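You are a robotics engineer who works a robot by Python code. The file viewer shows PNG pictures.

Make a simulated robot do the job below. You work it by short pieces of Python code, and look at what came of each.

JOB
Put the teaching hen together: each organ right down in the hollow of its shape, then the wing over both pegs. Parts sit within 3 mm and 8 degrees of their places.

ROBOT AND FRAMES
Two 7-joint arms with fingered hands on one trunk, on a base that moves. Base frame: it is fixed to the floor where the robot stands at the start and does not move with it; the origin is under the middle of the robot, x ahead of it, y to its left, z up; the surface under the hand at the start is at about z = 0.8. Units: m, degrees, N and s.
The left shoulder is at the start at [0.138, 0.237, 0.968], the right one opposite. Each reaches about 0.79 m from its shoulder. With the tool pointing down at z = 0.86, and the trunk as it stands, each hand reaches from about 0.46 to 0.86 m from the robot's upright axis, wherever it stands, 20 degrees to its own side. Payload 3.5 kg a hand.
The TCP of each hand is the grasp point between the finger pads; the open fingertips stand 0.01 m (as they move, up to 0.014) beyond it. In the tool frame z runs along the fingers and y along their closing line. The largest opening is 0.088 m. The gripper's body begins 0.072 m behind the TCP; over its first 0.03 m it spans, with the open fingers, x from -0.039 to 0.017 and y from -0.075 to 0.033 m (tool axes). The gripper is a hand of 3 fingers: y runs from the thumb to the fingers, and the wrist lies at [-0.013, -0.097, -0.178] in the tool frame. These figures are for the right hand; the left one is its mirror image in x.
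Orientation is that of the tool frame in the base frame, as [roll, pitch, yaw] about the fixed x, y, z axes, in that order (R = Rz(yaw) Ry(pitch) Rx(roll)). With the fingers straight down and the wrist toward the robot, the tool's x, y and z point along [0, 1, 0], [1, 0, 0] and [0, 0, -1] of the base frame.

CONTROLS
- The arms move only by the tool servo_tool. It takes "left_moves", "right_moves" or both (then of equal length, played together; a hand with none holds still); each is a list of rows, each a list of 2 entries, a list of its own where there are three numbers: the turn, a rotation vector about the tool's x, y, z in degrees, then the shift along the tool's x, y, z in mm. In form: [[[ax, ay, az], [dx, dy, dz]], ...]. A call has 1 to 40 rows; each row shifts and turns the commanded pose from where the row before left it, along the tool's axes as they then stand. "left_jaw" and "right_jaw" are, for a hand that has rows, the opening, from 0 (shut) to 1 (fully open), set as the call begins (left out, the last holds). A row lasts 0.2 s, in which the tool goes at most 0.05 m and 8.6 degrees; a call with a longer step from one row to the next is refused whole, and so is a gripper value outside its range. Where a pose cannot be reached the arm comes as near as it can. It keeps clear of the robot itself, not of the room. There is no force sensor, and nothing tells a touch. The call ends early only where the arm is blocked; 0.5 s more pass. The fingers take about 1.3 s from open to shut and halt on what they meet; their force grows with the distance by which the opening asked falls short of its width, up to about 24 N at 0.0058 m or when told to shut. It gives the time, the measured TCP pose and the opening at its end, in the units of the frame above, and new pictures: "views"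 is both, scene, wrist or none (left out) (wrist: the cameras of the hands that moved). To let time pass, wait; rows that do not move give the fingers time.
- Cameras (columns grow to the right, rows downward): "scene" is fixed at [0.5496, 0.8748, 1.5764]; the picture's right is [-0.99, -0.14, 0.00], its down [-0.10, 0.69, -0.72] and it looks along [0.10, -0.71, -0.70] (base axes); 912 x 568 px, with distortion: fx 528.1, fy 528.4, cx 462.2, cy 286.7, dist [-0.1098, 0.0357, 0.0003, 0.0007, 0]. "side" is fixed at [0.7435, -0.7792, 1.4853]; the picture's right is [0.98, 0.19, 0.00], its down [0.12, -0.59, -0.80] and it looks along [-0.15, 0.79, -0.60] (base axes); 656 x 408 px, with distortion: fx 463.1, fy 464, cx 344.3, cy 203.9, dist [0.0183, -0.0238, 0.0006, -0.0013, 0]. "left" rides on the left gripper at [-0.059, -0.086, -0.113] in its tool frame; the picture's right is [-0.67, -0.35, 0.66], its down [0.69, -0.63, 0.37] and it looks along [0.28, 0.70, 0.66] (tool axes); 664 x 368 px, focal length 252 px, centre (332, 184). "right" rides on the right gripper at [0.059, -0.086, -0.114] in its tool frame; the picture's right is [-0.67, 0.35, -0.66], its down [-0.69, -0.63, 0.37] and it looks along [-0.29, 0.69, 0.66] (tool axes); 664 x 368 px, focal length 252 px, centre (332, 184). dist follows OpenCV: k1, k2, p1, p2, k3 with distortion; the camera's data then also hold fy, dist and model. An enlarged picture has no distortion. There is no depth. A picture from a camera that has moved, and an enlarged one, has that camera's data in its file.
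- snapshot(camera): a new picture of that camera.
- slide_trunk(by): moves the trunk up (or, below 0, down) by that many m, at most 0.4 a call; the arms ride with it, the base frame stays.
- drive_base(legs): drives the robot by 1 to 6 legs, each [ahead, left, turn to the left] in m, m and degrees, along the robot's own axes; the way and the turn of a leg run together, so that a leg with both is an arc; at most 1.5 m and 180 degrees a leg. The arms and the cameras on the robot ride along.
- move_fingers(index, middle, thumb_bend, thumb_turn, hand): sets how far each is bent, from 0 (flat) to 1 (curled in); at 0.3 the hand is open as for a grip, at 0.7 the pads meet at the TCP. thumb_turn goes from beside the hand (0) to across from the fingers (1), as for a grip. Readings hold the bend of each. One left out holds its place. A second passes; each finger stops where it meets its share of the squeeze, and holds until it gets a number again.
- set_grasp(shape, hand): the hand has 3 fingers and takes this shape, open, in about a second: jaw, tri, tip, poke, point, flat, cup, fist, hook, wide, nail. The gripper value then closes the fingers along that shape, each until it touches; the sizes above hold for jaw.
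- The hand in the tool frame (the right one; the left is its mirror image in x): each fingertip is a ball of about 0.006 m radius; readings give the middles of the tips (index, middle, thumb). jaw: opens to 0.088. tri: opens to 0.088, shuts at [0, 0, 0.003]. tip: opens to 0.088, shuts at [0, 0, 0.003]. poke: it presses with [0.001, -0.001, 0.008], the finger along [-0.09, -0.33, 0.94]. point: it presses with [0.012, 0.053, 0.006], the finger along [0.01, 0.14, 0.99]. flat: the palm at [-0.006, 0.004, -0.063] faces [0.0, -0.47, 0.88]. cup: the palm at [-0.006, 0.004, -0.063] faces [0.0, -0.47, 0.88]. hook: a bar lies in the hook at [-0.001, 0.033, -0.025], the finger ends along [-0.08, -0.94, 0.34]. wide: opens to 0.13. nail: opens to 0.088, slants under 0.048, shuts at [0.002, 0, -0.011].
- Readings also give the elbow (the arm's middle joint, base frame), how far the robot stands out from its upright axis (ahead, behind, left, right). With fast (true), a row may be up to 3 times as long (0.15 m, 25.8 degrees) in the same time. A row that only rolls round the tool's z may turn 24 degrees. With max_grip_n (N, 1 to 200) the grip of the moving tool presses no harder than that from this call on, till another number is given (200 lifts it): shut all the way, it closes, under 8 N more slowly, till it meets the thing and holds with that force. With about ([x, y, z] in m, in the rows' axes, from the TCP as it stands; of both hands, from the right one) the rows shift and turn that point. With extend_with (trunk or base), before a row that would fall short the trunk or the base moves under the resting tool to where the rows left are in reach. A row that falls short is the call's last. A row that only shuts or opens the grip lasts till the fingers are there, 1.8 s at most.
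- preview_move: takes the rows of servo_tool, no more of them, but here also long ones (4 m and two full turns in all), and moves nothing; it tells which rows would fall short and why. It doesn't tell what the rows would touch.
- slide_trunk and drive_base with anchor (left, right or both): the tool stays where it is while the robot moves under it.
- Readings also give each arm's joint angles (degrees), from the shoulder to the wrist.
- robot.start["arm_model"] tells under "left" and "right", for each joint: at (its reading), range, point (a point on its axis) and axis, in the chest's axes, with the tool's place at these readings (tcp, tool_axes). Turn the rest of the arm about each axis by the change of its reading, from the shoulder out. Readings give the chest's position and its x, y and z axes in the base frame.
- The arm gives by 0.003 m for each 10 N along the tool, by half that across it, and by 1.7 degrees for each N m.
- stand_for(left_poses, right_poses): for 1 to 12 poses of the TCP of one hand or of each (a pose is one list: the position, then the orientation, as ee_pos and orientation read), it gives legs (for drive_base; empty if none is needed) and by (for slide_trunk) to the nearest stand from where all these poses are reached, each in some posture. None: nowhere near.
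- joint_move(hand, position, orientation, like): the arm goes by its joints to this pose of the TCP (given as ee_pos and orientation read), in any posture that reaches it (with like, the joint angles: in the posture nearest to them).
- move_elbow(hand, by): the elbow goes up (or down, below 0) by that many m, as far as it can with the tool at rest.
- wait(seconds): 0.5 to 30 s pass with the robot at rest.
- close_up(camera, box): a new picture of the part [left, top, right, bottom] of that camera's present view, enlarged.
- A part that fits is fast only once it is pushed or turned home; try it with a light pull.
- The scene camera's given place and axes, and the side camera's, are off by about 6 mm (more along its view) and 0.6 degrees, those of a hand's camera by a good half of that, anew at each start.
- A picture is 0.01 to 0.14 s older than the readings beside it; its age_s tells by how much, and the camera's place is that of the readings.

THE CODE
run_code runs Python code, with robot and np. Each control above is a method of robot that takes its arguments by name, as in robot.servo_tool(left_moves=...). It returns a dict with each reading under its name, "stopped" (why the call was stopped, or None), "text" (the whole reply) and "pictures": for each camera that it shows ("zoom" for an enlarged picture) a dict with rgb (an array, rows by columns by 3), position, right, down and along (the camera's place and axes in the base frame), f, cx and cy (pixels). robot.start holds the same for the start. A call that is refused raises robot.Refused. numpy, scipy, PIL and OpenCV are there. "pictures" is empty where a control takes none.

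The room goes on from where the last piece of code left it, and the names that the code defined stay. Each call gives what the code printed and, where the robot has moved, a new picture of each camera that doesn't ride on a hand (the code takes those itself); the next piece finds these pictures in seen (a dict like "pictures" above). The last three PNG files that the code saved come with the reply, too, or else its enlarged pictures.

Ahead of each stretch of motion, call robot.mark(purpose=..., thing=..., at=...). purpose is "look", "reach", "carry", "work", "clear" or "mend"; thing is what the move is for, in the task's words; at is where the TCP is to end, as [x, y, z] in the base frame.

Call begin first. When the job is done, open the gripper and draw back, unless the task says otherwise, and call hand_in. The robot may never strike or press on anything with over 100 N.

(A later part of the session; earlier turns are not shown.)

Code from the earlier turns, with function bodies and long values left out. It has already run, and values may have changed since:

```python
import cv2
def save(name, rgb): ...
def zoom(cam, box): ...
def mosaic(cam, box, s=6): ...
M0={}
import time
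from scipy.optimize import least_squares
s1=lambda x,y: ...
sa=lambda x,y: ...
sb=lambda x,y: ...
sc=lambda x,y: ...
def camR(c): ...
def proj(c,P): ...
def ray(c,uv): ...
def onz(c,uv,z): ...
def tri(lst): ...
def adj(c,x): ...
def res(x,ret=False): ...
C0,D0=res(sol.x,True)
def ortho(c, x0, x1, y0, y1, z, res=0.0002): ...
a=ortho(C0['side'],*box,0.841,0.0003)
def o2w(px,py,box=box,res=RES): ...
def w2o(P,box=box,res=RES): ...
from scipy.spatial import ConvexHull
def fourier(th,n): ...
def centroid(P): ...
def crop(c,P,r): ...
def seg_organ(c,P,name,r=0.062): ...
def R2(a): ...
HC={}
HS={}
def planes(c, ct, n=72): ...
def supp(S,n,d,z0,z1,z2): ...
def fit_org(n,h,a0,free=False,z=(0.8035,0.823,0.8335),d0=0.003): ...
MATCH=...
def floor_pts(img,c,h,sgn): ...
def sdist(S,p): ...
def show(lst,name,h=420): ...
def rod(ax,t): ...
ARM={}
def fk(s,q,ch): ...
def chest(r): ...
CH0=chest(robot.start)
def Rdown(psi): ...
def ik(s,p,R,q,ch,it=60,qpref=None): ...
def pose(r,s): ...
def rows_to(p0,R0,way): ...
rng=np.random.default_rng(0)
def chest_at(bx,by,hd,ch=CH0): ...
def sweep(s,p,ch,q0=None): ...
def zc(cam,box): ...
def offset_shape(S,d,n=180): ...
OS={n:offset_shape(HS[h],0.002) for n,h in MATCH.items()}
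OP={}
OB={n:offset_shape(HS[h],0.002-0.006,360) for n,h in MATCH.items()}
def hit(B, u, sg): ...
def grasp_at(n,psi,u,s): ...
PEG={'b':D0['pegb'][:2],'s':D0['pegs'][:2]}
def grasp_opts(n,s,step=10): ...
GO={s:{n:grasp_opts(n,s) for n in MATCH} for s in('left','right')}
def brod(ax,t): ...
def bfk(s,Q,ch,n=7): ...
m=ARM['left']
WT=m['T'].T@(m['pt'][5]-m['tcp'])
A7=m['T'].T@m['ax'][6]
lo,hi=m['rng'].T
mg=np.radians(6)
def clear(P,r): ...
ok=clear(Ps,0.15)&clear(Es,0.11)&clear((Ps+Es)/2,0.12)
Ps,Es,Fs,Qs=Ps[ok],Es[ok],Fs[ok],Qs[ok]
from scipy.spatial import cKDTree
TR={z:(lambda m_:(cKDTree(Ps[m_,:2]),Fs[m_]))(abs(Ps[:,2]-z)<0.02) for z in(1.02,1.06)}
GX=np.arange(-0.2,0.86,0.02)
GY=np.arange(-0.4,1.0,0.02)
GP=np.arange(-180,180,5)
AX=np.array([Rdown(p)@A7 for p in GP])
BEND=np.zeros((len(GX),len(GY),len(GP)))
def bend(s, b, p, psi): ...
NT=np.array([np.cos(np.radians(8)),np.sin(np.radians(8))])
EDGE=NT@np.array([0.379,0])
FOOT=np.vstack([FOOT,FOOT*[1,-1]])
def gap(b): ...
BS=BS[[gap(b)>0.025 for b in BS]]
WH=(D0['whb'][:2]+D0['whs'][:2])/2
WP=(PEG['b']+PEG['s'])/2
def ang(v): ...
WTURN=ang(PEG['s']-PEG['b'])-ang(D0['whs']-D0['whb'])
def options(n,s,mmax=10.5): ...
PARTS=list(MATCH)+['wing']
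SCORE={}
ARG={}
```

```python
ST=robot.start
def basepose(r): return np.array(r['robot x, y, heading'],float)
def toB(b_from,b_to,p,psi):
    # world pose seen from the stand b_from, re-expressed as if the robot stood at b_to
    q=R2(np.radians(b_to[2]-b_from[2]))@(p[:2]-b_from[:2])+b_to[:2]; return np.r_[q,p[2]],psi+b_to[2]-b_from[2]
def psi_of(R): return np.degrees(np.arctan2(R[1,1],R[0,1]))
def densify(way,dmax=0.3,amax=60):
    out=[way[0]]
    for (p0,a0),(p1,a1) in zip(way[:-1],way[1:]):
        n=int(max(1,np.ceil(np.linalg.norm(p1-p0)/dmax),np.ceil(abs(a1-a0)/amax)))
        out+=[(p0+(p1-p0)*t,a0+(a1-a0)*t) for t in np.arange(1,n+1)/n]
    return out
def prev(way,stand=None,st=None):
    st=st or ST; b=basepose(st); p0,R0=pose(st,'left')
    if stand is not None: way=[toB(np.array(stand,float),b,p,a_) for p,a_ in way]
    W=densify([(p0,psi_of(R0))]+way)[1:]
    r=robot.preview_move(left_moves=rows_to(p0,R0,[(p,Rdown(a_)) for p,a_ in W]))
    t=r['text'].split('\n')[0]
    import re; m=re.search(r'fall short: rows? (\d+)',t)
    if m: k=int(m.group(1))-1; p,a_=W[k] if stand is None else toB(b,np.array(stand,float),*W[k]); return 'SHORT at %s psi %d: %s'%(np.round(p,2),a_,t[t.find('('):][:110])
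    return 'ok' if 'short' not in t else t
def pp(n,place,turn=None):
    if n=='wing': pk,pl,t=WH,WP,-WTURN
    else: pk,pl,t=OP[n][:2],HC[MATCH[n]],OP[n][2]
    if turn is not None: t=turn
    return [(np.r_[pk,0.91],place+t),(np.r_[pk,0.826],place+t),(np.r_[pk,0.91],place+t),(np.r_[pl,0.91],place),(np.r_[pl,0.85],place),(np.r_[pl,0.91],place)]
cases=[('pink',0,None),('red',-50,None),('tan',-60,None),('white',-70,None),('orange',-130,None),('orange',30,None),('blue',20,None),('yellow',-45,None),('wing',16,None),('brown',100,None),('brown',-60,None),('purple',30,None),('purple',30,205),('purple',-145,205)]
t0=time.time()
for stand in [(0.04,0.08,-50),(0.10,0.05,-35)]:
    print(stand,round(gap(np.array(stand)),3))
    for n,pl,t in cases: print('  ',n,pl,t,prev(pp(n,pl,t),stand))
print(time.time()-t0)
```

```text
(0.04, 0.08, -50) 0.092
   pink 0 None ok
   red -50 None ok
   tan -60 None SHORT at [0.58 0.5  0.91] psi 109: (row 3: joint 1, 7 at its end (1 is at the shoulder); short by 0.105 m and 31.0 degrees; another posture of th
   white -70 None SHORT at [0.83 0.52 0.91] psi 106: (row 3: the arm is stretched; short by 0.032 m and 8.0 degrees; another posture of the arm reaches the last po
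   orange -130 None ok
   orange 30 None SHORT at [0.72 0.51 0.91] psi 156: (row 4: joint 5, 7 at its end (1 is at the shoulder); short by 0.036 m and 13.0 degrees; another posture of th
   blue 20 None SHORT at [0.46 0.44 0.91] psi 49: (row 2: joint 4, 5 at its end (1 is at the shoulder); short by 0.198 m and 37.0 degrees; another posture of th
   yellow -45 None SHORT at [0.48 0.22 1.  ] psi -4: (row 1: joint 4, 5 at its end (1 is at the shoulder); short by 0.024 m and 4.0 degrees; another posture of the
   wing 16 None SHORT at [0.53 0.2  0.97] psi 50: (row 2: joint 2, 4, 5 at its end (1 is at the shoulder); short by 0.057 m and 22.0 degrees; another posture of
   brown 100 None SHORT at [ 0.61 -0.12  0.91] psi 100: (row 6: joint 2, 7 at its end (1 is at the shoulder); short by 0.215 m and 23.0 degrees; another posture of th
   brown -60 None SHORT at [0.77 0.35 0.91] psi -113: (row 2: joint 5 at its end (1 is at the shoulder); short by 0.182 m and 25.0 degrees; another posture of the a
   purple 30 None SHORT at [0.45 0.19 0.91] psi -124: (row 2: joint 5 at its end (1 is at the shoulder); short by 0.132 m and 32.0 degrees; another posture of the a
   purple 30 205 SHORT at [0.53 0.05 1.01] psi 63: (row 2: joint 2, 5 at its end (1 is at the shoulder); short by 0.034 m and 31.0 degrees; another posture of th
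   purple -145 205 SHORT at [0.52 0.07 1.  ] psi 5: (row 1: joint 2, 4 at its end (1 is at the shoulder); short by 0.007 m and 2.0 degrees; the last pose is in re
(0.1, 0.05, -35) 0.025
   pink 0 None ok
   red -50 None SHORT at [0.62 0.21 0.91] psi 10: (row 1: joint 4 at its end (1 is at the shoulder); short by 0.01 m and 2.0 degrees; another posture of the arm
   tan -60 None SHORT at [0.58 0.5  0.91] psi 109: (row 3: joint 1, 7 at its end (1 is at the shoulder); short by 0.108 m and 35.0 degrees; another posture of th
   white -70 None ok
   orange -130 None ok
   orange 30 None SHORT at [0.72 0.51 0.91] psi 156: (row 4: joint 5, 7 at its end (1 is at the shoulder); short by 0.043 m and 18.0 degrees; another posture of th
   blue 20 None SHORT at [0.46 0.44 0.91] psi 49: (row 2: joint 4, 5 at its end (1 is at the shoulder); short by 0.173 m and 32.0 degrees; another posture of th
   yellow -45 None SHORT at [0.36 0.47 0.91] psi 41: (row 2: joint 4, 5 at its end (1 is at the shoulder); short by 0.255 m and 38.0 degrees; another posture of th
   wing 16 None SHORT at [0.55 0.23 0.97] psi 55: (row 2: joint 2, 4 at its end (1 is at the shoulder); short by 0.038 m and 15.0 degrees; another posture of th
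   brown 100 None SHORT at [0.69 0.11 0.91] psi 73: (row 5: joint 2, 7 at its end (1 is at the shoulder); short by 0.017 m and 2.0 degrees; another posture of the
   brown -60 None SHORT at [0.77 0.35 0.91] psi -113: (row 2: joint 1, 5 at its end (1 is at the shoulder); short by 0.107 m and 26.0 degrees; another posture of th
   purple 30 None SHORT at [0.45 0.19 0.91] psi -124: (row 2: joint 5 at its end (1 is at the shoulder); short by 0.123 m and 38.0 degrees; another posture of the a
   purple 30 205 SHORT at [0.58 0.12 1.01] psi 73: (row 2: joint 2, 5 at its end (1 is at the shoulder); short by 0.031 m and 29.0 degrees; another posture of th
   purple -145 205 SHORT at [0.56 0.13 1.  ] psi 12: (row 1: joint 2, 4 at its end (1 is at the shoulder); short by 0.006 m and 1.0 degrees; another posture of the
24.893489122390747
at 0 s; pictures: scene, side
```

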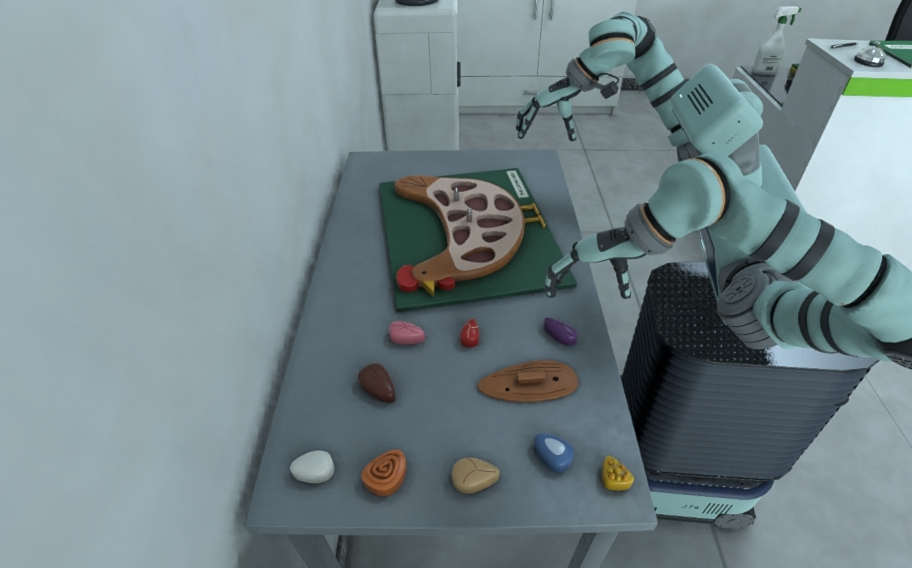

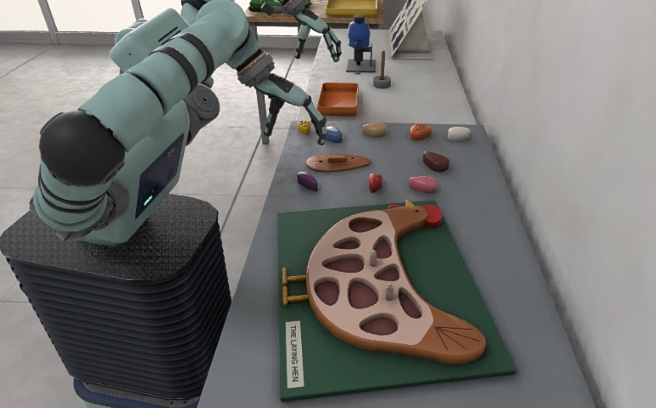

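```python
def vrot(ax,t,v):  # rotate vectors v about unit axes ax by t (broadcast)
    c,s=np.cos(t)[...,None],np.sin(t)[...,None]; return v*c+np.cross(ax,v)*s+ax*((ax*v).sum(-1,keepdims=True))*(1-c)
def pk1(w,u,v):
    up=u-w*(u*w).sum(-1,keepdims=True); vp=v-w*(v*w).sum(-1,keepdims=True)
    return np.arctan2((np.cross(up,vp)*w).sum(-1),(up*vp).sum(-1))
def dec3(a1,a2,a3,v3,vp,perp,sg):
    # R a3 = v3, R perp = vp ; R = rot(a1) rot(a2) rot(a3)
    d=a1@a2; p,q=v3@a1,a2@a3; al=(p-d*q)/(1-d*d); be=(q-d*p)/(1-d*d); cr=np.cross(a1,a2)
    g2=(1-al**2-be**2-2*al*be*d)/(cr@cr); z=al[...,None]*a1+be[...,None]*a2+sg*np.sqrt(np.maximum(g2,0))[...,None]*cr
    t2=pk1(a2,np.broadcast_to(a3,z.shape),z); t1=pk1(a1,z,v3)
    t3=pk1(a3,np.broadcast_to(perp,z.shape),vrot(a2,-t2,vrot(a1,-t1,vp)))
    return t1,t2,t3,g2>=0
def near_pt(pts,axs):
    A=sum(np.eye(3)-np.outer(a_,a_) for a_ in axs); b_=sum((np.eye(3)-np.outer(a_,a_))@p for p,a_ in zip(pts,axs)); return np.linalg.solve(A,b_)
mL=ARM['left']; SH=near_pt(mL['pt'][1:3],mL['ax'][1:3]); print(SH)
ax=mL['ax']; q4s=np.radians(np.arange(2,144.1,0.5)); W4=mL['pt'][3]+vrot(ax[3],q4s-mL['q0'][3],mL['pt'][5]-mL['pt'][3]); L4=np.linalg.norm(W4-SH,axis=1); print(L4[[0,20,40,-1]])
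PHI=np.radians(np.arange(-20,161,6.))
wrap=lambda t:(t+np.pi)%(2*np.pi)-np.pi
def allik(P,psi,sb,wb,ch=CH0):
    # P: (...,3) TCP in the robot's own frame, psi (...) ; returns joints (...,nphi,7), margin, elbow
    c,s=np.cos(np.radians(psi)),np.sin(np.radians(psi)); z0=np.zeros_like(c)
    X=np.stack([-s,c,z0],-1);Y=np.stack([c,s,z0],-1);Zt=np.stack([z0,z0,z0-1],-1)
    W=(P+X*WT[0]+Y*WT[1]+Zt*WT[2]-ch[0])@ch[1]; a7=((X*A7[0]+Y*A7[1]+Zt*A7[2])@ch[1])[...,None,:]; Xc=(X@ch[1])[...,None,:]
    d=W-SH; L=np.linalg.norm(d,axis=-1); i0=L4.argmax(); q4=np.interp(-L,-L4[i0:],q4s[i0:]); okL=(L<L4[i0])&(L>L4[-1]); n=d/L[...,None]
    t4=q4-mL['q0'][3]; w0=mL['pt'][3]+vrot(ax[3],t4,mL['pt'][5]-mL['pt'][3])-SH; n0=w0/np.linalg.norm(w0,axis=-1,keepdims=True)
    e0=mL['pt'][3]-SH; u0=e0-n0*(n0@e0)[...,None]; u0/=np.linalg.norm(u0,axis=-1,keepdims=True); v0=np.cross(n0,u0)
    up=ch[1][2]; u=up-n*(n@up)[...,None]; u/=np.linalg.norm(u,axis=-1,keepdims=True); lf=np.cross(u,n)
    PH=PHI-np.radians(50)
    U=u[...,None,:]*np.cos(PH)[:,None]+lf[...,None,:]*np.sin(PH)[:,None]; N=n[...,None,:]; V=np.cross(N,U)
    def fw(v): return N*(n0@v)[...,None,None]+U*(u0@v)[...,None,None]+V*(v0@v)[...,None,None]
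    def bw(v): return n0[...,None,:]*(N*v).sum(-1,keepdims=True)+u0[...,None,:]*(U*v).sum(-1,keepdims=True)+v0[...,None,:]*(V*v).sum(-1,keepdims=True)
    t1,t2,t3,o1=dec3(ax[0],ax[1],ax[2],fw(ax[2]),fw(ax[1]),ax[1],sb)
    T4=np.broadcast_to(t4[...,None],t1.shape)
    t5,t6,t7,o2=dec3(ax[4],ax[5],ax[6],vrot(ax[3],-T4,bw(a7)),vrot(ax[3],-T4,bw(Xc)),mL['T'][:,0],wb)
    Q=np.stack([t1,t2,t3,T4,t5,t6,t7],-1)+mL['q0']; mid=mL['rng'].mean(1); Q=np.degrees(wrap(Q-mid)+mid)
    lo,hi=np.degrees(mL['rng']).T; Mg=np.minimum(Q-lo,hi-Q); Mg[...,3]=np.minimum(hi[3]-Q[...,3],(Q[...,3]-22)*0.8)
    mg=Mg.min(-1); E=(SH+fw(e0))@ch[1].T+ch[0]; Wr=(W@ch[1].T+ch[0])[...,None,:]
    def cl(P): return np.hypot(np.maximum(abs(P[...,0]-0.09)-0.06,0),np.maximum(abs(P[...,1])-0.07,0))
    mg=np.minimum(mg,np.minimum((cl(E)-0.10)*400,(cl(Wr)-0.14)*400)); mg=np.minimum(mg,(E[...,2]-0.93)*400)
    mg=np.where(o1&o2&okL[...,None],mg,-99); return Q,mg,E
for sb_ in(1,-1):
  for wb in(1,-1):
    Q,mg,E=allik(np.array([0.6,0.25,0.85]),np.array(20.),sb_,wb); k=mg.argmax(); print(sb_,wb,np.round(Q[k]),round(mg[k]),E[k],fk('left',np.radians(Q[k]),CH0)[0])
```

```text
[0.0532 0.2366 0.0103]
[0.5878 0.5897 0.5871 0.2367]
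1 1 [ 132.   79. -105.  114.   96.  -84.  111.] 30 [0.3249 0.4454 1.0848] [0.6057 0.2432 0.8713]
1 -1 [ 132.   79. -105.  114. -133.   84. -117.] 30 [0.3249 0.4454 1.0848] [0.6057 0.2431 0.8714]
-1 1 [-48. 136.  75. 114.  96. -84. 111.] 11 [0.3249 0.4454 1.0848] [0.5688 0.2511 0.8586]
-1 -1 [ -48.  136.   75.  114. -133.   84. -117.] 11 [0.3249 0.4454 1.0848] [0.5687 0.251  0.8586]
at 0 s; pictures: none, as the robot has not moved
```

```python
dl=mL['pt'][0]+vrot(ax[0],np.array(np.radians(135)-mL['q0'][0]),SH-mL['pt'][0])-SH; DL=CH0[1]@dl; print(DL)
SHW=CH0[1]@SH+CH0[0]+DL
def to_rob(B,p,psi,s='left'):
    h=np.radians(B[:,2]); d=p[:2]-B[:,:2]; x=np.cos(h)*d[:,0]+np.sin(h)*d[:,1]; y=-np.sin(h)*d[:,0]+np.cos(h)*d[:,1]; ps=psi-B[:,2]
    if s=='right': y=-y; ps=-ps
    return np.stack([x,y,np.full_like(x,p[2])],-1),ps
def wrist_xy(P,ps):
    c,s=np.cos(np.radians(ps)),np.sin(np.radians(ps)); return np.stack([-s*WT[0]+c*WT[1],c*WT[0]+s*WT[1]],-1)
def arc(P0,a0,P1,a1,n):
    w0=P0[:,:2]+wrist_xy(P0,a0)-SHW[:2]; w1=P1[:,:2]+wrist_xy(P1,a1)-SHW[:2]; t=np.linspace(0,1,n)[None]
    r=np.hypot(*w0.T)[:,None]*(1-t)+np.hypot(*w1.T)[:,None]*t; th=np.arctan2(w0[:,1],w0[:,0])[:,None]*(1-t)+np.arctan2(w1[:,1],w1[:,0])[:,None]*t
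    a_=a0[:,None]*(1-t)+a1[:,None]*t; xy=np.stack([r*np.cos(th),r*np.sin(th)],-1)+SHW[:2]-wrist_xy(None,a_)
    z=np.full(a_.shape,0.91); z[:,0]=P0[:,2]; z[:,-1]=P1[:,2]; return np.concatenate([xy,z[...,None]],-1),a_
def dp(Q,mg,lim=50):
    V=mg[:,0]
    for k in range(1,Q.shape[1]):
        best=np.full(V.shape,-99.)
        for sh in(-2,-1,0,1,2):
            Vs=np.roll(V,sh,1); ok=abs(np.roll(Q[:,k-1],sh,1)-Q[:,k]).max(-1)<lim
            best=np.maximum(best,np.where(ok,Vs,-99))
        V=np.minimum(best,mg[:,k])
    return V.max(1)
BS2=np.array([[x,y,h] for x in np.arange(-0.08,0.22,0.04) for y in np.arange(-0.35,0.6,0.05) for h in range(-70,81,10)]); BS2=BS2[[gap(b)>0.03 for b in BS2]]; print(len(BS2))
t0=time.time(); RESU={}
for s in('left','right'):
    for n in PARTS:
        op=options(n,s); op=[o for i,o in enumerate(op) if n=='wing' or True]
        for ps,pk,pl,t in op:
            pre=np.maximum(bend(s,BS2,pk,ps+t),bend(s,BS2,pl,ps))<112
            if not pre.any(): continue
            B=BS2[pre]
            for tt in ([t] if abs(t)<120 else [t,t-360*np.sign(t)]):
                P,a_=arc(*to_rob(B,np.r_[pk,0.826],ps+tt,s),*to_rob(B,np.r_[pl,0.85],ps,s),12)
                for wb in(1,-1):
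                    Q,mg,E=allik(P-DL,a_,1,wb); v=np.full(len(BS2),-99.); v[pre]=dp(Q,mg); RESU[s,n,round(ps),round(tt),wb]=v
    print(s,time.time()-t0)
```

```text
[ 0.0052 -0.007   0.0223]
1484
left 97.2102587223053
right 198.00661778450012
at 0 s; pictures: none, as the robot has not moved
```

```python
def bestof(s,n,wbs):
    ks=[k for k in RESU if k[0] in s and k[1]==n and k[4] in wbs]; A=np.array([RESU[k] for k in ks]); return A.max(0),[ks[i] for i in A.argmax(0)]
for s,wbs in((['left'],[1]),(['left'],[-1]),(['left'],[1,-1]),(['right'],[1]),(['right'],[-1]),(['left','right'],[1,-1])):
    BB={n:bestof(s,n,wbs) for n in PARTS}; V=np.array([BB[n][0] for n in PARTS]); sc_=np.clip(V,-5,20).sum(0)+10*(V>8).sum(0)
    print(s,wbs,'max',np.round(V.max(1)))
    for i in np.argsort(-sc_)[:3]: print('  ',BS2[i],' '.join('%s:%d(%s%d,%d,%d)'%(n,V[k,i],BB[n][1][i][0][0],*BB[n][1][i][2:]) if V[k,i]>0 else n+':-' for k,n in enumerate(PARTS)))
```

```text
['left'] [1] max [36. 46. 23. 34. 38. 27. 28. 44. 43. 40.]
   [ -0.04   0.05 -40.  ] pink:24(l-10,84,1) red:21(l-70,60,1) purple:7(l30,-155,1) brown:19(l100,-53,1) tan:30(l-80,169,1) white:- orange:16(l-120,127,1) blue:15(l-140,29,1) yellow:16(l40,86,1) wing:13(l16,84,1)
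   [ -0.04   0.1  -50.  ] pink:25(l-10,84,1) red:19(l-150,60,1) purple:6(l30,-155,1) brown:21(l90,-53,1) tan:33(l-80,169,1) white:- orange:21(l-120,127,1) blue:18(l-60,29,1) yellow:14(l40,86,1) wing:10(l16,84,1)
   [ -0.08   0.05 -60.  ] pink:28(l-10,84,1) red:37(l-70,60,1) purple:16(l40,-155,1) brown:17(l90,-53,1) tan:33(l-80,169,1) white:- orange:- blue:24(l40,29,1) yellow:29(l20,86,1) wing:27(l16,84,1)
['left'] [-1] max [35. 45. 27. 28. 28. 23. 28. 34. 33. 35.]
   [  0.     0.05 -50.  ] pink:23(l-170,84,-1) red:25(l140,60,-1) purple:13(l30,205,-1) brown:21(l120,-53,-1) tan:19(l-70,-191,-1) white:- orange:15(l-120,127,-1) blue:16(l-60,29,-1) yellow:19(l-40,86,-1) wing:8(l-164,84,-1)
   [ 0.08 -0.1   0.  ] pink:31(l0,84,-1) red:42(l-150,60,-1) purple:12(l30,205,-1) brown:25(l90,-53,-1) tan:19(l140,169,-1) white:- orange:18(l-120,127,-1) blue:13(l10,29,-1) yellow:12(l-130,86,-1) wing:10(l16,84,-1)
   [  0.08   0.1  -50.  ] pink:17(l-170,84,-1) red:20(l-160,60,-1) purple:- brown:15(l120,-53,-1) tan:8(l130,169,-1) white:17(l-80,-184,-1) orange:23(l-130,127,-1) blue:17(l-150,29,-1) yellow:17(l130,86,-1) wing:14(l-164,84,-1)
['left'] [1, -1] max [36. 46. 27. 34. 38. 27. 28. 44. 43. 40.]
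   [  0.08   0.1  -50.  ] pink:17(l-170,84,1) red:20(l-160,60,-1) purple:- brown:15(l120,-53,-1) tan:20(l130,-191,1) white:22(l-80,176,1) orange:23(l-130,127,1) blue:17(l-150,29,-1) yellow:17(l130,86,-1) wing:14(l-164,84,1)
   [ -0.04   0.1  -50.  ] pink:25(l-10,84,1) red:24(l120,60,-1) purple:11(l30,205,-1) brown:21(l90,-53,1) tan:33(l-80,169,1) white:- orange:21(l-120,127,1) blue:18(l-60,29,1) yellow:14(l40,86,1) wing:10(l16,84,1)
   [  0.    0.1 -60. ] pink:25(l10,84,1) red:28(l130,60,-1) purple:12(l30,205,-1) brown:25(l100,-53,1) tan:24(l-80,169,1) white:- orange:13(l-130,127,-1) blue:17(l-170,29,-1) yellow:19(l40,86,1) wing:13(l-164,84,1)
['right'] [1] max [35. 46. 22. 29. 36. 27. 26. 42. 43. 38.]
   [ 0.  -0.1 80. ] pink:25(r10,84,1) red:28(r-150,60,1) purple:17(r40,-155,1) brown:17(r100,-53,1) tan:26(r-80,169,1) white:- orange:- blue:20(r40,29,1) yellow:21(r50,86,1) wing:26(r16,84,1)
   [-0.04 -0.05 70.  ] pink:28(r-10,84,1) red:27(r-80,60,1) purple:22(r40,-155,1) brown:23(r90,-53,1) tan:24(r-80,169,1) white:- orange:- blue:15(r40,29,1) yellow:18(r50,86,1) wing:28(r16,84,1)
   [-0.04 -0.1  80.  ] pink:27(r-10,84,1) red:30(r-80,60,1) purple:15(r30,-155,1) brown:16(r90,-53,1) tan:25(r-100,169,1) white:- orange:- blue:23(r40,29,1) yellow:23(r50,86,1) wing:31(r16,84,1)
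['right'] [-1] max [35. 42. 33. 27. 33. 22. 26. 27. 41. 33.]
   [ 0.12 -0.05 80.  ] pink:29(r-170,84,-1) red:23(r130,60,-1) purple:3(r30,205,-1) brown:11(r90,-53,-1) tan:21(r130,169,-1) white:18(r-140,-184,-1) orange:21(r-150,127,-1) blue:14(r-180,29,-1) yellow:12(r100,86,-1) wing:9(r-164,84,-1)
   [ 0.04  0.05 70.  ] pink:29(r-170,84,-1) red:28(r-160,60,-1) purple:2(r30,205,-1) brown:11(r100,-53,-1) tan:20(r130,169,-1) white:8(r-140,-184,-1) orange:23(r-150,127,-1) blue:16(r-150,29,-1) yellow:11(r100,86,-1) wing:10(r-164,84,-1)
   [ 0.   -0.15 80.  ] pink:22(r10,84,-1) red:27(r-140,60,-1) purple:23(r40,205,-1) brown:20(r90,-53,-1) tan:22(r-100,-191,-1) white:- orange:- blue:21(r40,29,-1) yellow:21(r50,86,-1) wing:28(r16,84,-1)
['left', 'right'] [1, -1] max [36. 46. 33. 34. 38. 27. 28. 44. 43. 40.]
   [  0.08   0.1  -50.  ] pink:17(l-170,84,1) red:20(l-160,60,-1) purple:- brown:15(l120,-53,-1) tan:20(l130,-191,1) white:22(l-80,176,1) orange:23(l-130,127,1) blue:17(l-150,29,-1) yellow:17(l130,86,-1) wing:14(l-164,84,1)
   [ 0.12 -0.05 80.  ] pink:29(r-170,84,-1) red:23(r130,60,-1) purple:3(r30,-155,1) brown:11(r90,-53,-1) tan:21(r130,169,-1) white:20(r-140,176,1) orange:21(r-150,127,1) blue:14(r-180,29,-1) yellow:12(r100,86,-1) wing:9(r-164,84,1)
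   [ 0.12 -0.1  10.  ] pink:31(l-10,84,-1) red:41(l-150,60,-1) purple:15(r-140,205,-1) brown:23(l90,-53,-1) tan:32(l-80,169,1) white:- orange:15(l-120,127,-1) blue:21(l-60,29,1) yellow:9(l-50,86,1) wing:14(r16,84,1)
at 0 s; pictures: none, as the robot has not moved
```

```python
def getg(n,psi,s='left',u=None):
    best=None
    for uu in (np.arange(-0.014,0.0141,0.0005) if u is None else [u]):
        g=grasp_at(n,psi,uu,s)
        if g is None: continue
        t,Rt=g; m=max(abs(t[2,2]),abs(t[0,2]+t[1,2])/2)+abs(uu)*300
        if best is None or m<best[0]: best=(m,uu,t,Rt)
    m,u,t,Rt=best; v=((t[0,1]+t[1,1])/2+t[2,1])/2
    return dict(psi=psi,m=m,u=u,v=v,w=(t[0,1]+t[1,1])/2-t[2,1]-0.012,t=t,Rt=Rt,c=Rt@np.array([u,v]))
def drawplan(plan,name):
    vis=a.copy()
    for n in MATCH: cv2.polylines(vis,[np.round(w2o(OS[n]+HC[MATCH[n]])).astype(np.int32)],True,(255,255,255),1)
    for p in PEG.values(): cv2.circle(vis,tuple(np.round(w2o(p)).astype(int)),22,(0,0,0),-1)
    cols=[(255,0,0),(0,160,0),(0,0,255),(255,120,0),(160,0,200),(0,170,200),(200,200,0),(255,0,160),(60,60,60)]
    for k,(n,psi) in enumerate(plan):
        g=getg(n,psi); print(n,psi,'m %.0f u %.1f w %.1f'%(g['m'],g['u']*1e3,g['w']*1e3),np.round(g['t'][:,2]))
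        for i,t in enumerate(g['t']):
            P=g['Rt']@t[:2]+HC[MATCH[n]]; Q=P+g['Rt'][:,1]*0.02*(1 if i<2 else -1)
            cv2.circle(vis,tuple(np.round(w2o(P)).astype(int)),20,cols[k%9],2); cv2.line(vis,tuple(np.round(w2o(P)).astype(int)),tuple(np.round(w2o(Q)).astype(int)),cols[k%9],2)
        cv2.putText(vis,n,tuple(np.round(w2o(HC[MATCH[n]])-[35,0]).astype(int)),0,0.8,cols[k%9],2)
    save(name,vis)
drawplan([('orange',-130),('white',-75),('brown',100),('tan',-65),('red',-58),('pink',-5),('blue',35),('yellow',35),('purple',32)],'a.png')
for n in ('pink','red'):
    print(n,[(g['psi'],round(g['m']),round(g['w']*1e3)) for g in GO['left'][n] if g['m']<11])
```

```text
orange -130 m 9 u 5.0 w 59.5 [19. -5.  6.]
white -75 m 5 u 4.5 w 43.3 [  7. -12.  -4.]
brown 100 m 6 u -14.0 w 50.5 [ 4. -8. -2.]
tan -65 m 4 u -8.0 w 48.8 [  7. -11.  -2.]
red -58 m 4 u 6.0 w 35.1 [ 13. -17.  -2.]
pink -5 m 8 u -9.0 w 37.3 [  3. -13.  -5.]
blue 35 m 5 u 8.0 w 46.0 [ 15. -11.   2.]
yellow 35 m 9 u 3.5 w 51.5 [19. -3.  7.]
purple 32 m 3 u -9.0 w 27.6 [ 3. -3. -1.]
pink [(-180, 7, 37), (-170, 5, 37), (-90, 6, 70), (-10, 10, 38), (0, 6, 37), (10, 6, 38), (80, 8, 68), (90, 9, 68), (170, 11, 38)]
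red [(-170, 9, 51), (-160, 3, 52), (-150, 6, 52), (-80, 11, 36), (-70, 8, 35), (-60, 5, 35), (-50, 4, 35), (-40, 6, 36), (20, 4, 54), (30, 6, 54), (100, 9, 36), (110, 6, 35), (120, 3, 35), (130, 5, 36), (140, 10, 37)]
at 0 s; pictures: a.png
```

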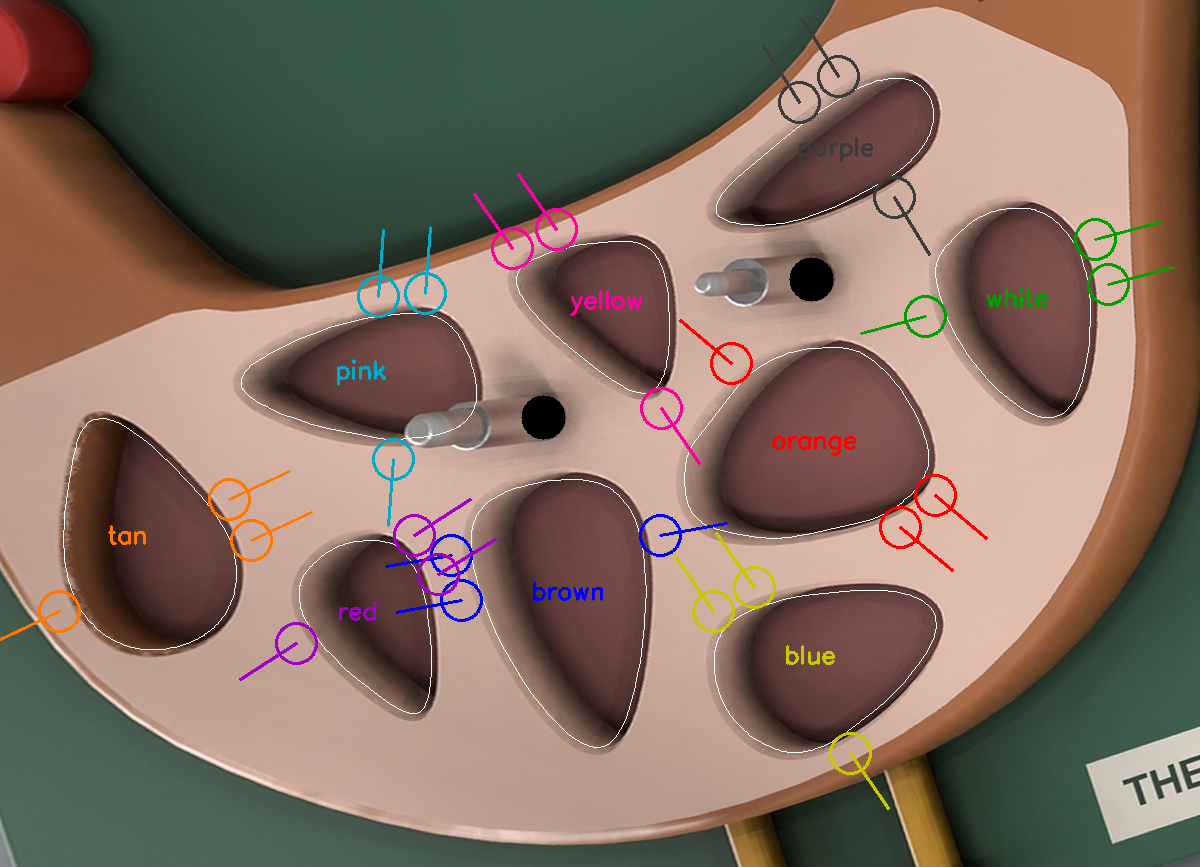

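```python
def ends(n,psi):
    if n=='wing': return WH,WP,-WTURN
    g=getg(n,psi); return OP[n][:2]+R2(np.radians(OP[n][2]))@g['c'],HC[MATCH[n]]+g['c'],OP[n][2]
def margin(B,n,psi,wb=1,alt=False):
    pk,pl,t=ends(n,psi)
    if alt: t=t-360*np.sign(t)
    P,a_=arc(*to_rob(B,np.r_[pk,0.826],psi+t),*to_rob(B,np.r_[pl,0.85],psi),14); Q,mg,E=allik(P-DL,a_,1,wb); return dp(Q,mg)
BS3=np.array([[x,y,h] for x in np.arange(-0.12,0.18,0.03) for y in np.arange(-0.15,0.25,0.03) for h in range(-70,1,10)]); BS3=BS3[[gap(b)>0.03 for b in BS3]]; print(len(BS3))
plan=[('orange',-130),('white',-75),('brown',100),('tan',-70),('red',-58),('pink',-3),('blue',35),('yellow',-52),('purple',32),('wing',16)]
MG={n:margin(BS3,n,p) for n,p in plan}
for grp in (['orange','white'],['orange','white','brown','tan','pink'],['brown','tan','red','pink','blue','yellow','purple','wing'],['red','blue','yellow','purple','wing']):
    v=np.min([MG[n] for n in grp],0)+0.1*np.mean([MG[n] for n in grp],0); print(grp)
    for i in np.argsort(-v)[:5]: print('  ',BS3[i],round(gap(BS3[i]),3),' '.join('%s:%d'%(n,MG[n][i]) for n in MG))
```

```text
894
['orange', 'white']
   [  0.09   0.24 -70.  ] 0.059 orange:25 white:26 brown:14 tan:4 red:-99 pink:20 blue:-99 yellow:-27 purple:-99 wing:-99
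   [  0.06   0.24 -60.  ] 0.068 orange:24 white:23 brown:-2 tan:13 red:-99 pink:14 blue:-99 yellow:-99 purple:-99 wing:-99
   [  0.09   0.18 -60.  ] 0.046 orange:25 white:23 brown:17 tan:2 red:-99 pink:14 blue:-99 yellow:-17 purple:-99 wing:-99
   [  0.09   0.21 -60.  ] 0.042 orange:24 white:22 brown:9 tan:4 red:-99 pink:13 blue:-99 yellow:-22 purple:-99 wing:-99
   [  0.06   0.18 -50.  ] 0.059 orange:22 white:23 brown:2 tan:12 red:-99 pink:8 blue:-99 yellow:-99 purple:-99 wing:-99
['orange', 'white', 'brown', 'tan', 'pink']
   [  0.06   0.24 -70.  ] 0.089 orange:25 white:16 brown:13 tan:10 red:-99 pink:24 blue:-99 yellow:-22 purple:-99 wing:-99
   [  0.06   0.15 -50.  ] 0.063 orange:23 white:19 brown:12 tan:10 red:-99 pink:10 blue:-99 yellow:-7 purple:-99 wing:-99
   [  0.06   0.18 -60.  ] 0.076 orange:26 white:17 brown:17 tan:8 red:-99 pink:17 blue:-99 yellow:-12 purple:-99 wing:-99
   [  0.06   0.21 -60.  ] 0.072 orange:25 white:22 brown:8 tan:10 red:-99 pink:16 blue:-99 yellow:-16 purple:-99 wing:-99
   [  0.06   0.12 -50.  ] 0.067 orange:23 white:12 brown:14 tan:8 red:-99 pink:12 blue:-99 yellow:-6 purple:-99 wing:-99
['brown', 'tan', 'red', 'pink', 'blue', 'yellow', 'purple', 'wing']
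   [ -0.09   0.03 -50.  ] 0.228 orange:-99 white:-99 brown:13 tan:28 red:33 pink:23 blue:17 yellow:29 purple:11 wing:25
   [ -0.06  -0.06 -30.  ] 0.194 orange:-99 white:-99 brown:13 tan:28 red:26 pink:24 blue:9 yellow:24 purple:12 wing:14
   [ -0.06   0.12 -60.  ] 0.203 orange:-99 white:-99 brown:25 tan:35 red:22 pink:29 blue:18 yellow:17 purple:9 wing:16
   [ -0.06   0.06 -50.  ] 0.194 orange:-99 white:-99 brown:23 tan:35 red:23 pink:27 blue:12 yellow:23 purple:8 wing:18
   [ -0.03  -0.12 -30.  ] 0.173 orange:-99 white:-99 brown:16 tan:24 red:28 pink:31 blue:8 yellow:26 purple:8 wing:13
['red', 'blue', 'yellow', 'purple', 'wing']
   [ -0.12  -0.12 -40.  ] 0.269 orange:-99 white:-99 brown:-99 tan:-99 red:33 pink:-99 blue:17 yellow:29 purple:18 wing:26
   [ -0.12  -0.03 -50.  ] 0.266 orange:-99 white:-99 brown:-99 tan:-99 red:35 pink:-99 blue:22 yellow:22 purple:14 wing:27
   [ -0.09  -0.12 -40.  ] 0.239 orange:-99 white:-99 brown:-99 tan:-99 red:34 pink:2 blue:13 yellow:29 purple:14 wing:26
   [ -0.09  -0.15 -30.  ] 0.236 orange:-99 white:-99 brown:-99 tan:-99 red:30 pink:-99 blue:13 yellow:27 purple:19 wing:22
   [ -0.09   0.   -50.  ] 0.232 orange:-99 white:-99 brown:5 tan:22 red:34 pink:21 blue:17 yellow:24 purple:12 wing:26
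at 0 s; pictures: none, as the robot has not moved
```

```python
LOG=[]
def rec(r,show=True):
    global ST
    ST=r; LOG.append({k:v for k,v in r.items() if k!='pictures'})
    if show:
        print('t',r['time_s'],'stopped',r['stopped'],'| L',r['left_ee_pos'],r['left_orientation'],'w',r['left_gripper_width'],'| q',r['left_joint angles'],'elbow',r['left_elbow'],'| base',r['robot x, y, heading'])
        extra=[l for l in r['text'].split('\n') if not l.startswith(('time_s','left_','right_','trunk travel','robot x','stands out','chest'))]
        if extra: print('  ',extra)
    return r
def leg_to(b0,b1):
    th=np.radians(b1[2]-b0[2]); d=R2(-np.radians(b0[2]))@(np.array(b1[:2])-b0[:2])
    if abs(th)>1e-4: d=R2(-th/2)@d*(th/2)/np.sin(th/2)
    return [float(d[0]),float(d[1]),float(np.degrees(th))]
lg=leg_to(basepose(ST),(0.07,0.18,-55)); print(lg)
robot.mark(purpose='reach',thing='orange organ (gut)',at=[0.72,0.51,0.826])
r=rec(robot.drive_base(legs=[lg])); print(r['text'])
```

```text
[-0.025275476962064947, 0.20043381303484084, -55.1]
t 3.0 stopped None | L [0.6067, 0.0184, 1.0809] [-179.9, 0.2, 35.3] w 0.0879 | q [61.3, 139.3, -10.8, 111.5, 150.9, -82.3, 48.8] elbow [0.4882, 0.373, 1.1716] | base [0.0674, 0.1778, -55.0]
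time_s: 3.0
left_ee_pos: [0.6067, 0.0184, 1.0809]
left_orientation: [-179.9, 0.2, 35.3]
left_gripper_width: 0.0879
left_shape: jaw
left_bend: [0.3, 0.3, 0.3, 0.97]
left_fingertips: [[-0.0048, 0.0488, 0.0019], [0.0081, 0.0504, 0.0029], [0.0006, -0.0501, 0.0008]]
left_joint angles: [61.3, 139.3, -10.8, 111.5, 150.9, -82.3, 48.8]
left_elbow: [0.4882, 0.373, 1.1716]
right_ee_pos: [0.3007, -0.2759, 1.0889]
right_orientation: [-179.8, 0.0, 35.3]
right_gripper_width: 0.0875
right_shape: jaw
right_bend: [0.3, 0.3, 0.3, 0.97]
right_fingertips: [[0.0048, 0.049, 0.0018], [-0.0091, 0.0514, 0.0031], [0.0006, -0.05, 0.0008]]
right_joint angles: [154.3, 62.8, -84.4, 103.6, -115.7, 109.9, -141.7]
right_elbow: [-0.0341, -0.2866, 1.1989]
trunk travel left (down, up): [-0.075, 0.38]
robot x, y, heading: [0.0674, 0.1778, -55.0]
stands out: [0.573, 0.244, 0.531, 0.412]
chest position: [0.1168, 0.1118, 0.9779]
chest axes: [[0.5355, -0.7585, -0.3714], [0.8168, 0.5769, -0.0004], [0.2146, -0.3031, 0.9285]]
at 3 s; pictures: scene, side
```

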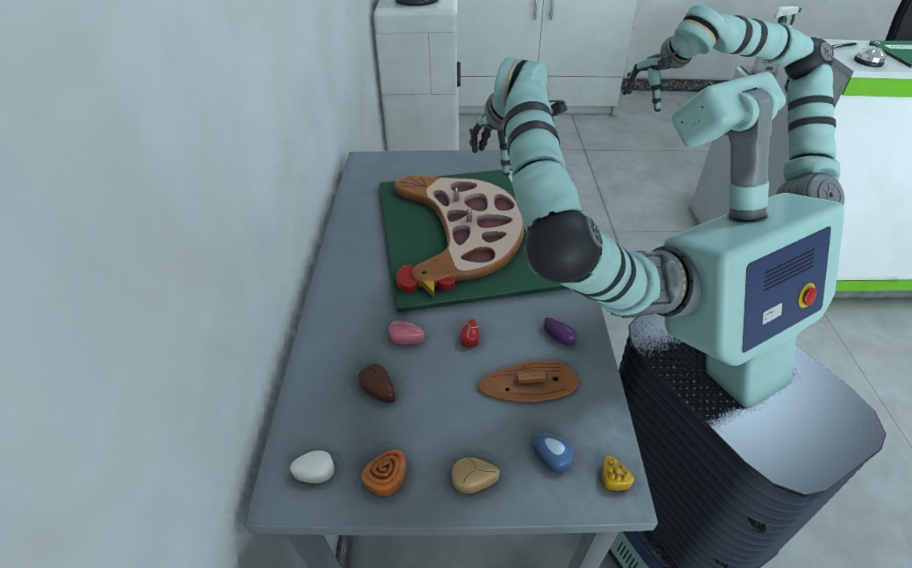

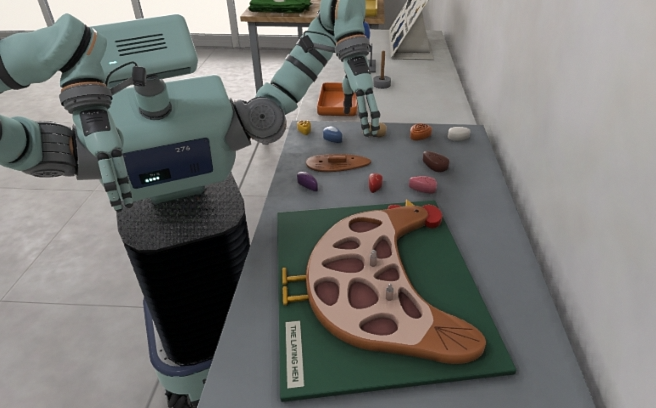

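```python
def snap(cam):
    p=dict(robot.snapshot(camera=cam)['pictures'][cam]); p['cam']=cam; return p
L1=mosaic('left',[250,0,664,368],s=2.5); R1=snap('right'); ST1=ST
save('a.png',L1['rgb']); save('b.png',R1['rgb']); print({k:v for k,v in L1.items() if k!='rgb'})
```

```text
{'position': array([0.509 , 0.0546, 1.1948]), 'right': array([-0.7491, -0.1029, -0.6545]), 'down': array([ 0.1951,  0.9098, -0.3665]), 'along': array([ 0.6331, -0.4022, -0.6614]), 'f': 629.0, 'cx': np.float64(205.37144672066063), 'cy': np.float64(460.08797840241385), 'cam': 'left', 'nt': 6}
at 3 s; pictures: a.png, b.png
```

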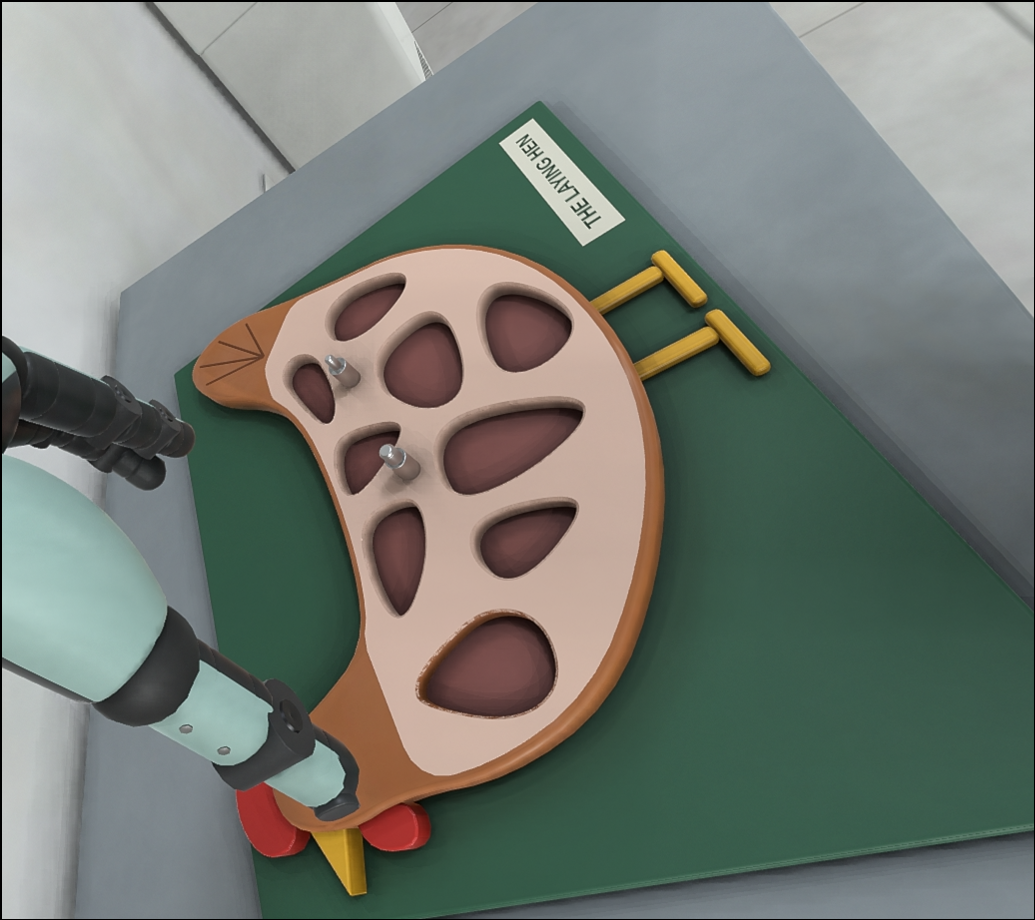

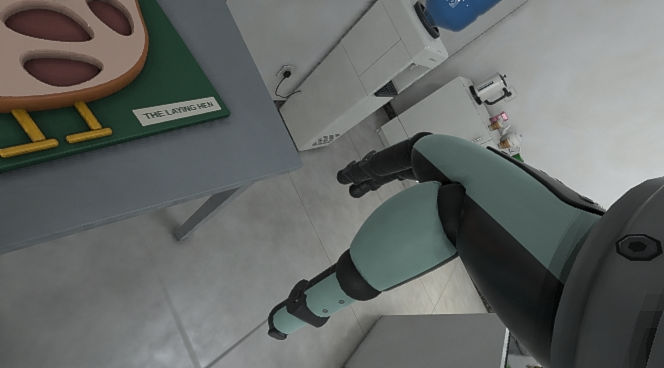

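```python
def pnp(c,pts,sp=0.01,sr=1.0):
    def f(x):
        d=adj(c,x); return np.r_[np.concatenate([proj(d,D0[k])-np.array(uv)-0.5 for k,uv in pts.items()]),x[:3]/sp,x[3:]/np.radians(sr)]
    s=least_squares(f,np.zeros(6),x_scale=1e-3); return adj(c,s.x),s
def sample(img,uv): return cv2.remap(img,(uv[...,0]-0.5).astype(np.float32),(uv[...,1]-0.5).astype(np.float32),cv2.INTER_LINEAR,borderMode=cv2.BORDER_CONSTANT)
def resample(O,n):
    d=np.r_[0,np.cumsum(np.linalg.norm(np.roll(O,-1,0)-O,axis=1))]; t=np.linspace(0,d[-1],n,endpoint=False); OO=np.vstack([O,O[:1]])
    P=np.c_[np.interp(t,d,OO[:,0]),np.interp(t,d,OO[:,1])]; T=np.roll(P,-1,0)-np.roll(P,1,0); T/=np.linalg.norm(T,axis=1)[:,None]; return P,np.c_[T[:,1],-T[:,0]]
RP=[];RN=[];RH=[]
for h in HS:
    P,N=resample(HS[h]+HC[h],70); RP.append(np.c_[P,np.full(70,0.841)]); RN.append(np.c_[N,np.zeros(70)]); RH+=[h]*70
RP,RN,RH=np.vstack(RP),np.vstack(RN),np.array(RH)
def rim_edges(c,rng_m,skip=()):
    g=cv2.GaussianBlur(c['rgb'].astype(np.float32),(0,0),0.8); v=c['position']-RP; v/=np.linalg.norm(v,axis=1)[:,None]
    use=((RN*v).sum(1)>0.3)&~np.isin(RH,list(skip))&(((RP-c['position'])@c['along'])>0.03); P,N=RP[use],RN[use]
    ts=np.linspace(-rng_m-0.001,rng_m+0.001,81); uv=proj(c,P[:,None]+N[:,None]*ts[:,None]); I=sample(g,uv); G=I[...,1]
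    d=np.gradient(G,axis=1); w=max(2,int(0.0009/(ts[1]-ts[0]))); d[:,:w+1]=0; d[:,-w-1:]=0; k=d.argmax(1); i=np.arange(len(k))
    kk=np.clip(k,w+1,79-w); out,inn=I[i,kk+w],I[i,kk-w]
    ok=(out[:,1]-inn[:,1]>25)&(out[:,0]>out[:,1]*1.02)&(out[:,0]<out[:,1]*1.45)&(inn[:,0]>inn[:,1]*1.12)&(inn[:,1]>8)
    a_,b_,c_=d[i,kk-1],d[i,kk],d[i,kk+1]; sub=np.clip(0.5*(a_-c_)/np.minimum(a_-2*b_+c_,-1e-6),-1,1)
    E=proj(c,P+N*(ts[kk]+sub*(ts[1]-ts[0]))[:,None]); return P[ok],N[ok],E[ok]
def locate(c,skip=(),rs=(0.006,0.003,0.0015,0.001),sp=0.004,sr=0.5,verbose=True):
    x=np.zeros(6)
    for rg in rs:
        P,N,E=rim_edges(adj(c,x),rg,skip)
        def f(x): return np.r_[((onz(adj(c,x),E,0.841)-P)*N).sum(1)/0.0003,x[:3]/sp,x[3:]/np.radians(sr)]
        s=least_squares(f,x,x_scale=1e-3,loss='cauchy',f_scale=max(1,rg/0.001)); x=s.x
    if verbose: print('locate',c['cam'],len(P),'pts, med %.2f mm'%(np.median(abs(s.fun[:-6]))*0.3),'shift',np.round(x[:3]*1e3,2),'rot',np.round(np.degrees(x[3:]),2))
    return adj(c,x)
d,s=pnp(L1,{'lab1':(499,143),'lab2':(533,119),'lab3':(625,219),'lab4':(583,246),'tail0':(263,356),'tail4':(247,324),'tail1':(207,384),'pegb':(386,451),'pegs':(330,359)}); print(s.x[:3]*1e3,np.degrees(s.x[3:]),np.round(s.fun,1))
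L1c=locate(L1)
for k in ('scene','side','right'): locate(C0[k])
def in_tool(c,r,s='left'):
    p,R=pose(r,s); return R.T@(c['position']-p), R.T@camR(c).T
print(in_tool(L1,ST1)[0],in_tool(L1c,ST1)[0],in_tool(M0['left'],robot.start)[0],in_tool(C0['left'],robot.start)[0])
def best_path(P,a_,wb=1,q0=None,lim=45):
    Q,mg,E=allik(P-DL,a_,1,wb); cost=np.exp(-np.clip(mg,-40,60)/8.); V=cost[0].copy(); back=[]
    if q0 is not None: V+=((Q[0]-q0)**2).sum(-1)*1e-3
    for k in range(1,len(Q)):
        dq=Q[k][:,None]-Q[k-1][None]; T=V[None]+(dq**2).sum(-1)*3e-5+1e3*(abs(dq).max(-1)>lim); back.append(T.argmin(1)); V=T.min(1)+cost[k]
    j=[V.argmin()]
    for bk in back[::-1]: j.append(bk[j[-1]])
    j=j[::-1]; i=np.arange(len(Q)); return Q[i,j],mg[i,j],E[i,j]
def plan_part(n,psi,b,wb=1,alt=False,N=14):
    pk,pl,t=ends(n,psi); B=np.array([b],float)
    if alt: t=t-360*np.sign(t)
    P,a_=arc(*to_rob(B,np.r_[pk,0.826],psi+t),*to_rob(B,np.r_[pl,0.85],psi),N); Q,mg,E=best_path(P[0],a_[0],wb)
    for k in range(N): print(np.round(np.r_[R2(np.radians(b[2]))@P[0,k,:2]+b[:2],P[0,k,2]],3),round(a_[0,k]+b[2]),np.round(Q[k]),round(mg[k]),round(E[k,2],2))
    return Q
Qo=plan_part('orange',-130,basepose(ST),N=10); Qw=plan_part('white',-75,basepose(ST),N=10)
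```

```text
[-1.6743 -0.5254  3.7108] [ 0.4984 -0.0129 -0.1114] [ 0.4  0.1 -0.4 -0.4  0.3  0.6 -0.1 -0.   1.1  0.1 -0.5 -0.3  0.   0.6  0.4 -0.3 -1.2 -0.5 -0.2 -0.1  0.4  0.5 -0.  -0.1]
locate left 160 pts, med 0.18 mm shift [0.94 2.83 3.47] rot [ 0.19  0.36 -0.34]
locate scene 222 pts, med 0.12 mm shift [0.49 0.67 1.17] rot [ 0.02  0.02 -0.02]
locate side 200 pts, med 0.09 mm shift [-0.43  0.1   0.37] rot [-0.02 -0.02 -0.02]
locate right 179 pts, med 0.25 mm shift [-1.56  2.84 -1.65] rot [-0.36 -0.21 -0.16]
[-0.0592 -0.0862 -0.1135] [-0.0568 -0.088  -0.117 ] [-0.0582 -0.0861 -0.1128] [-0.0589 -0.0878 -0.1143]
[0.721 0.518 0.826] -3 [125.  88. 102.  92. -43. -96. -77.] 45 1.06
[0.774 0.445 0.91 ] -17 [ 130.   77.   90.   87.  -40. -112.  -64.] 40 1.08
[0.813 0.363 0.91 ] -31 [ 128.   69.   95.   85.  -39. -115.  -65.] 42 1.08
[0.836 0.276 0.91 ] -46 [ 128.   61.   99.   83.  -37. -118.  -66.] 42 1.08
[0.843 0.187 0.91 ] -60 [ 128.   52.  103.   81.  -36. -121.  -66.] 42 1.08
[0.835 0.099 0.91 ] -74 [ 129.   44.  106.   79.  -35. -124.  -67.] 40 1.07
[0.81  0.013 0.91 ] -88 [ 130.   36.  110.   76.  -33. -127.  -67.] 37 1.07
[ 0.772 -0.066  0.91 ] -102 [ 131.   28.  113.   74.  -32. -130.  -67.] 34 1.07
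[ 0.721 -0.136  0.91 ] -116 [ 133.   20.  116.   72.  -31. -134.  -67.] 30 1.07
[ 0.658 -0.197  0.85 ] -130 [ 130.   10.  123.   72.  -32. -130.  -77.] 24 1.04
[0.83  0.519 0.826] 101 [ 104.   79.  123.   54. -121.  -71.   81.] 24 1.01
[0.884 0.444 0.91 ] 82 [ 121.   72.  106.   53. -117.  -74.   66.] 25 1.05
[0.925 0.358 0.91 ] 62 [ 122.   63.  108.   56. -113.  -67.   50.] 27 1.06
[0.949 0.262 0.91 ] 43 [ 124.   54.  109.   59. -105.  -62.   33.] 29 1.06
[0.954 0.161 0.91 ] 23 [126.  46. 110.  62. -96. -61.  16.] 32 1.06
[0.94 0.06 0.91] 3 [128.  38. 112.  64. -86. -62.  -0.] 34 1.06
[ 0.905 -0.037  0.91 ] -16 [130.  29. 114.  67. -76. -65. -15.] 33 1.06
[ 0.851 -0.124  0.91 ] -36 [132.  21. 116.  69. -67. -71. -28.] 31 1.07
[ 0.783 -0.198  0.91 ] -55 [135.  13. 119.  72. -59. -78. -38.] 28 1.07
[ 0.702 -0.254  0.85 ] -75 [133.   4. 125.  77. -48. -82. -54.] 22 1.04
at 3 s; pictures: none, as the robot has not moved
```

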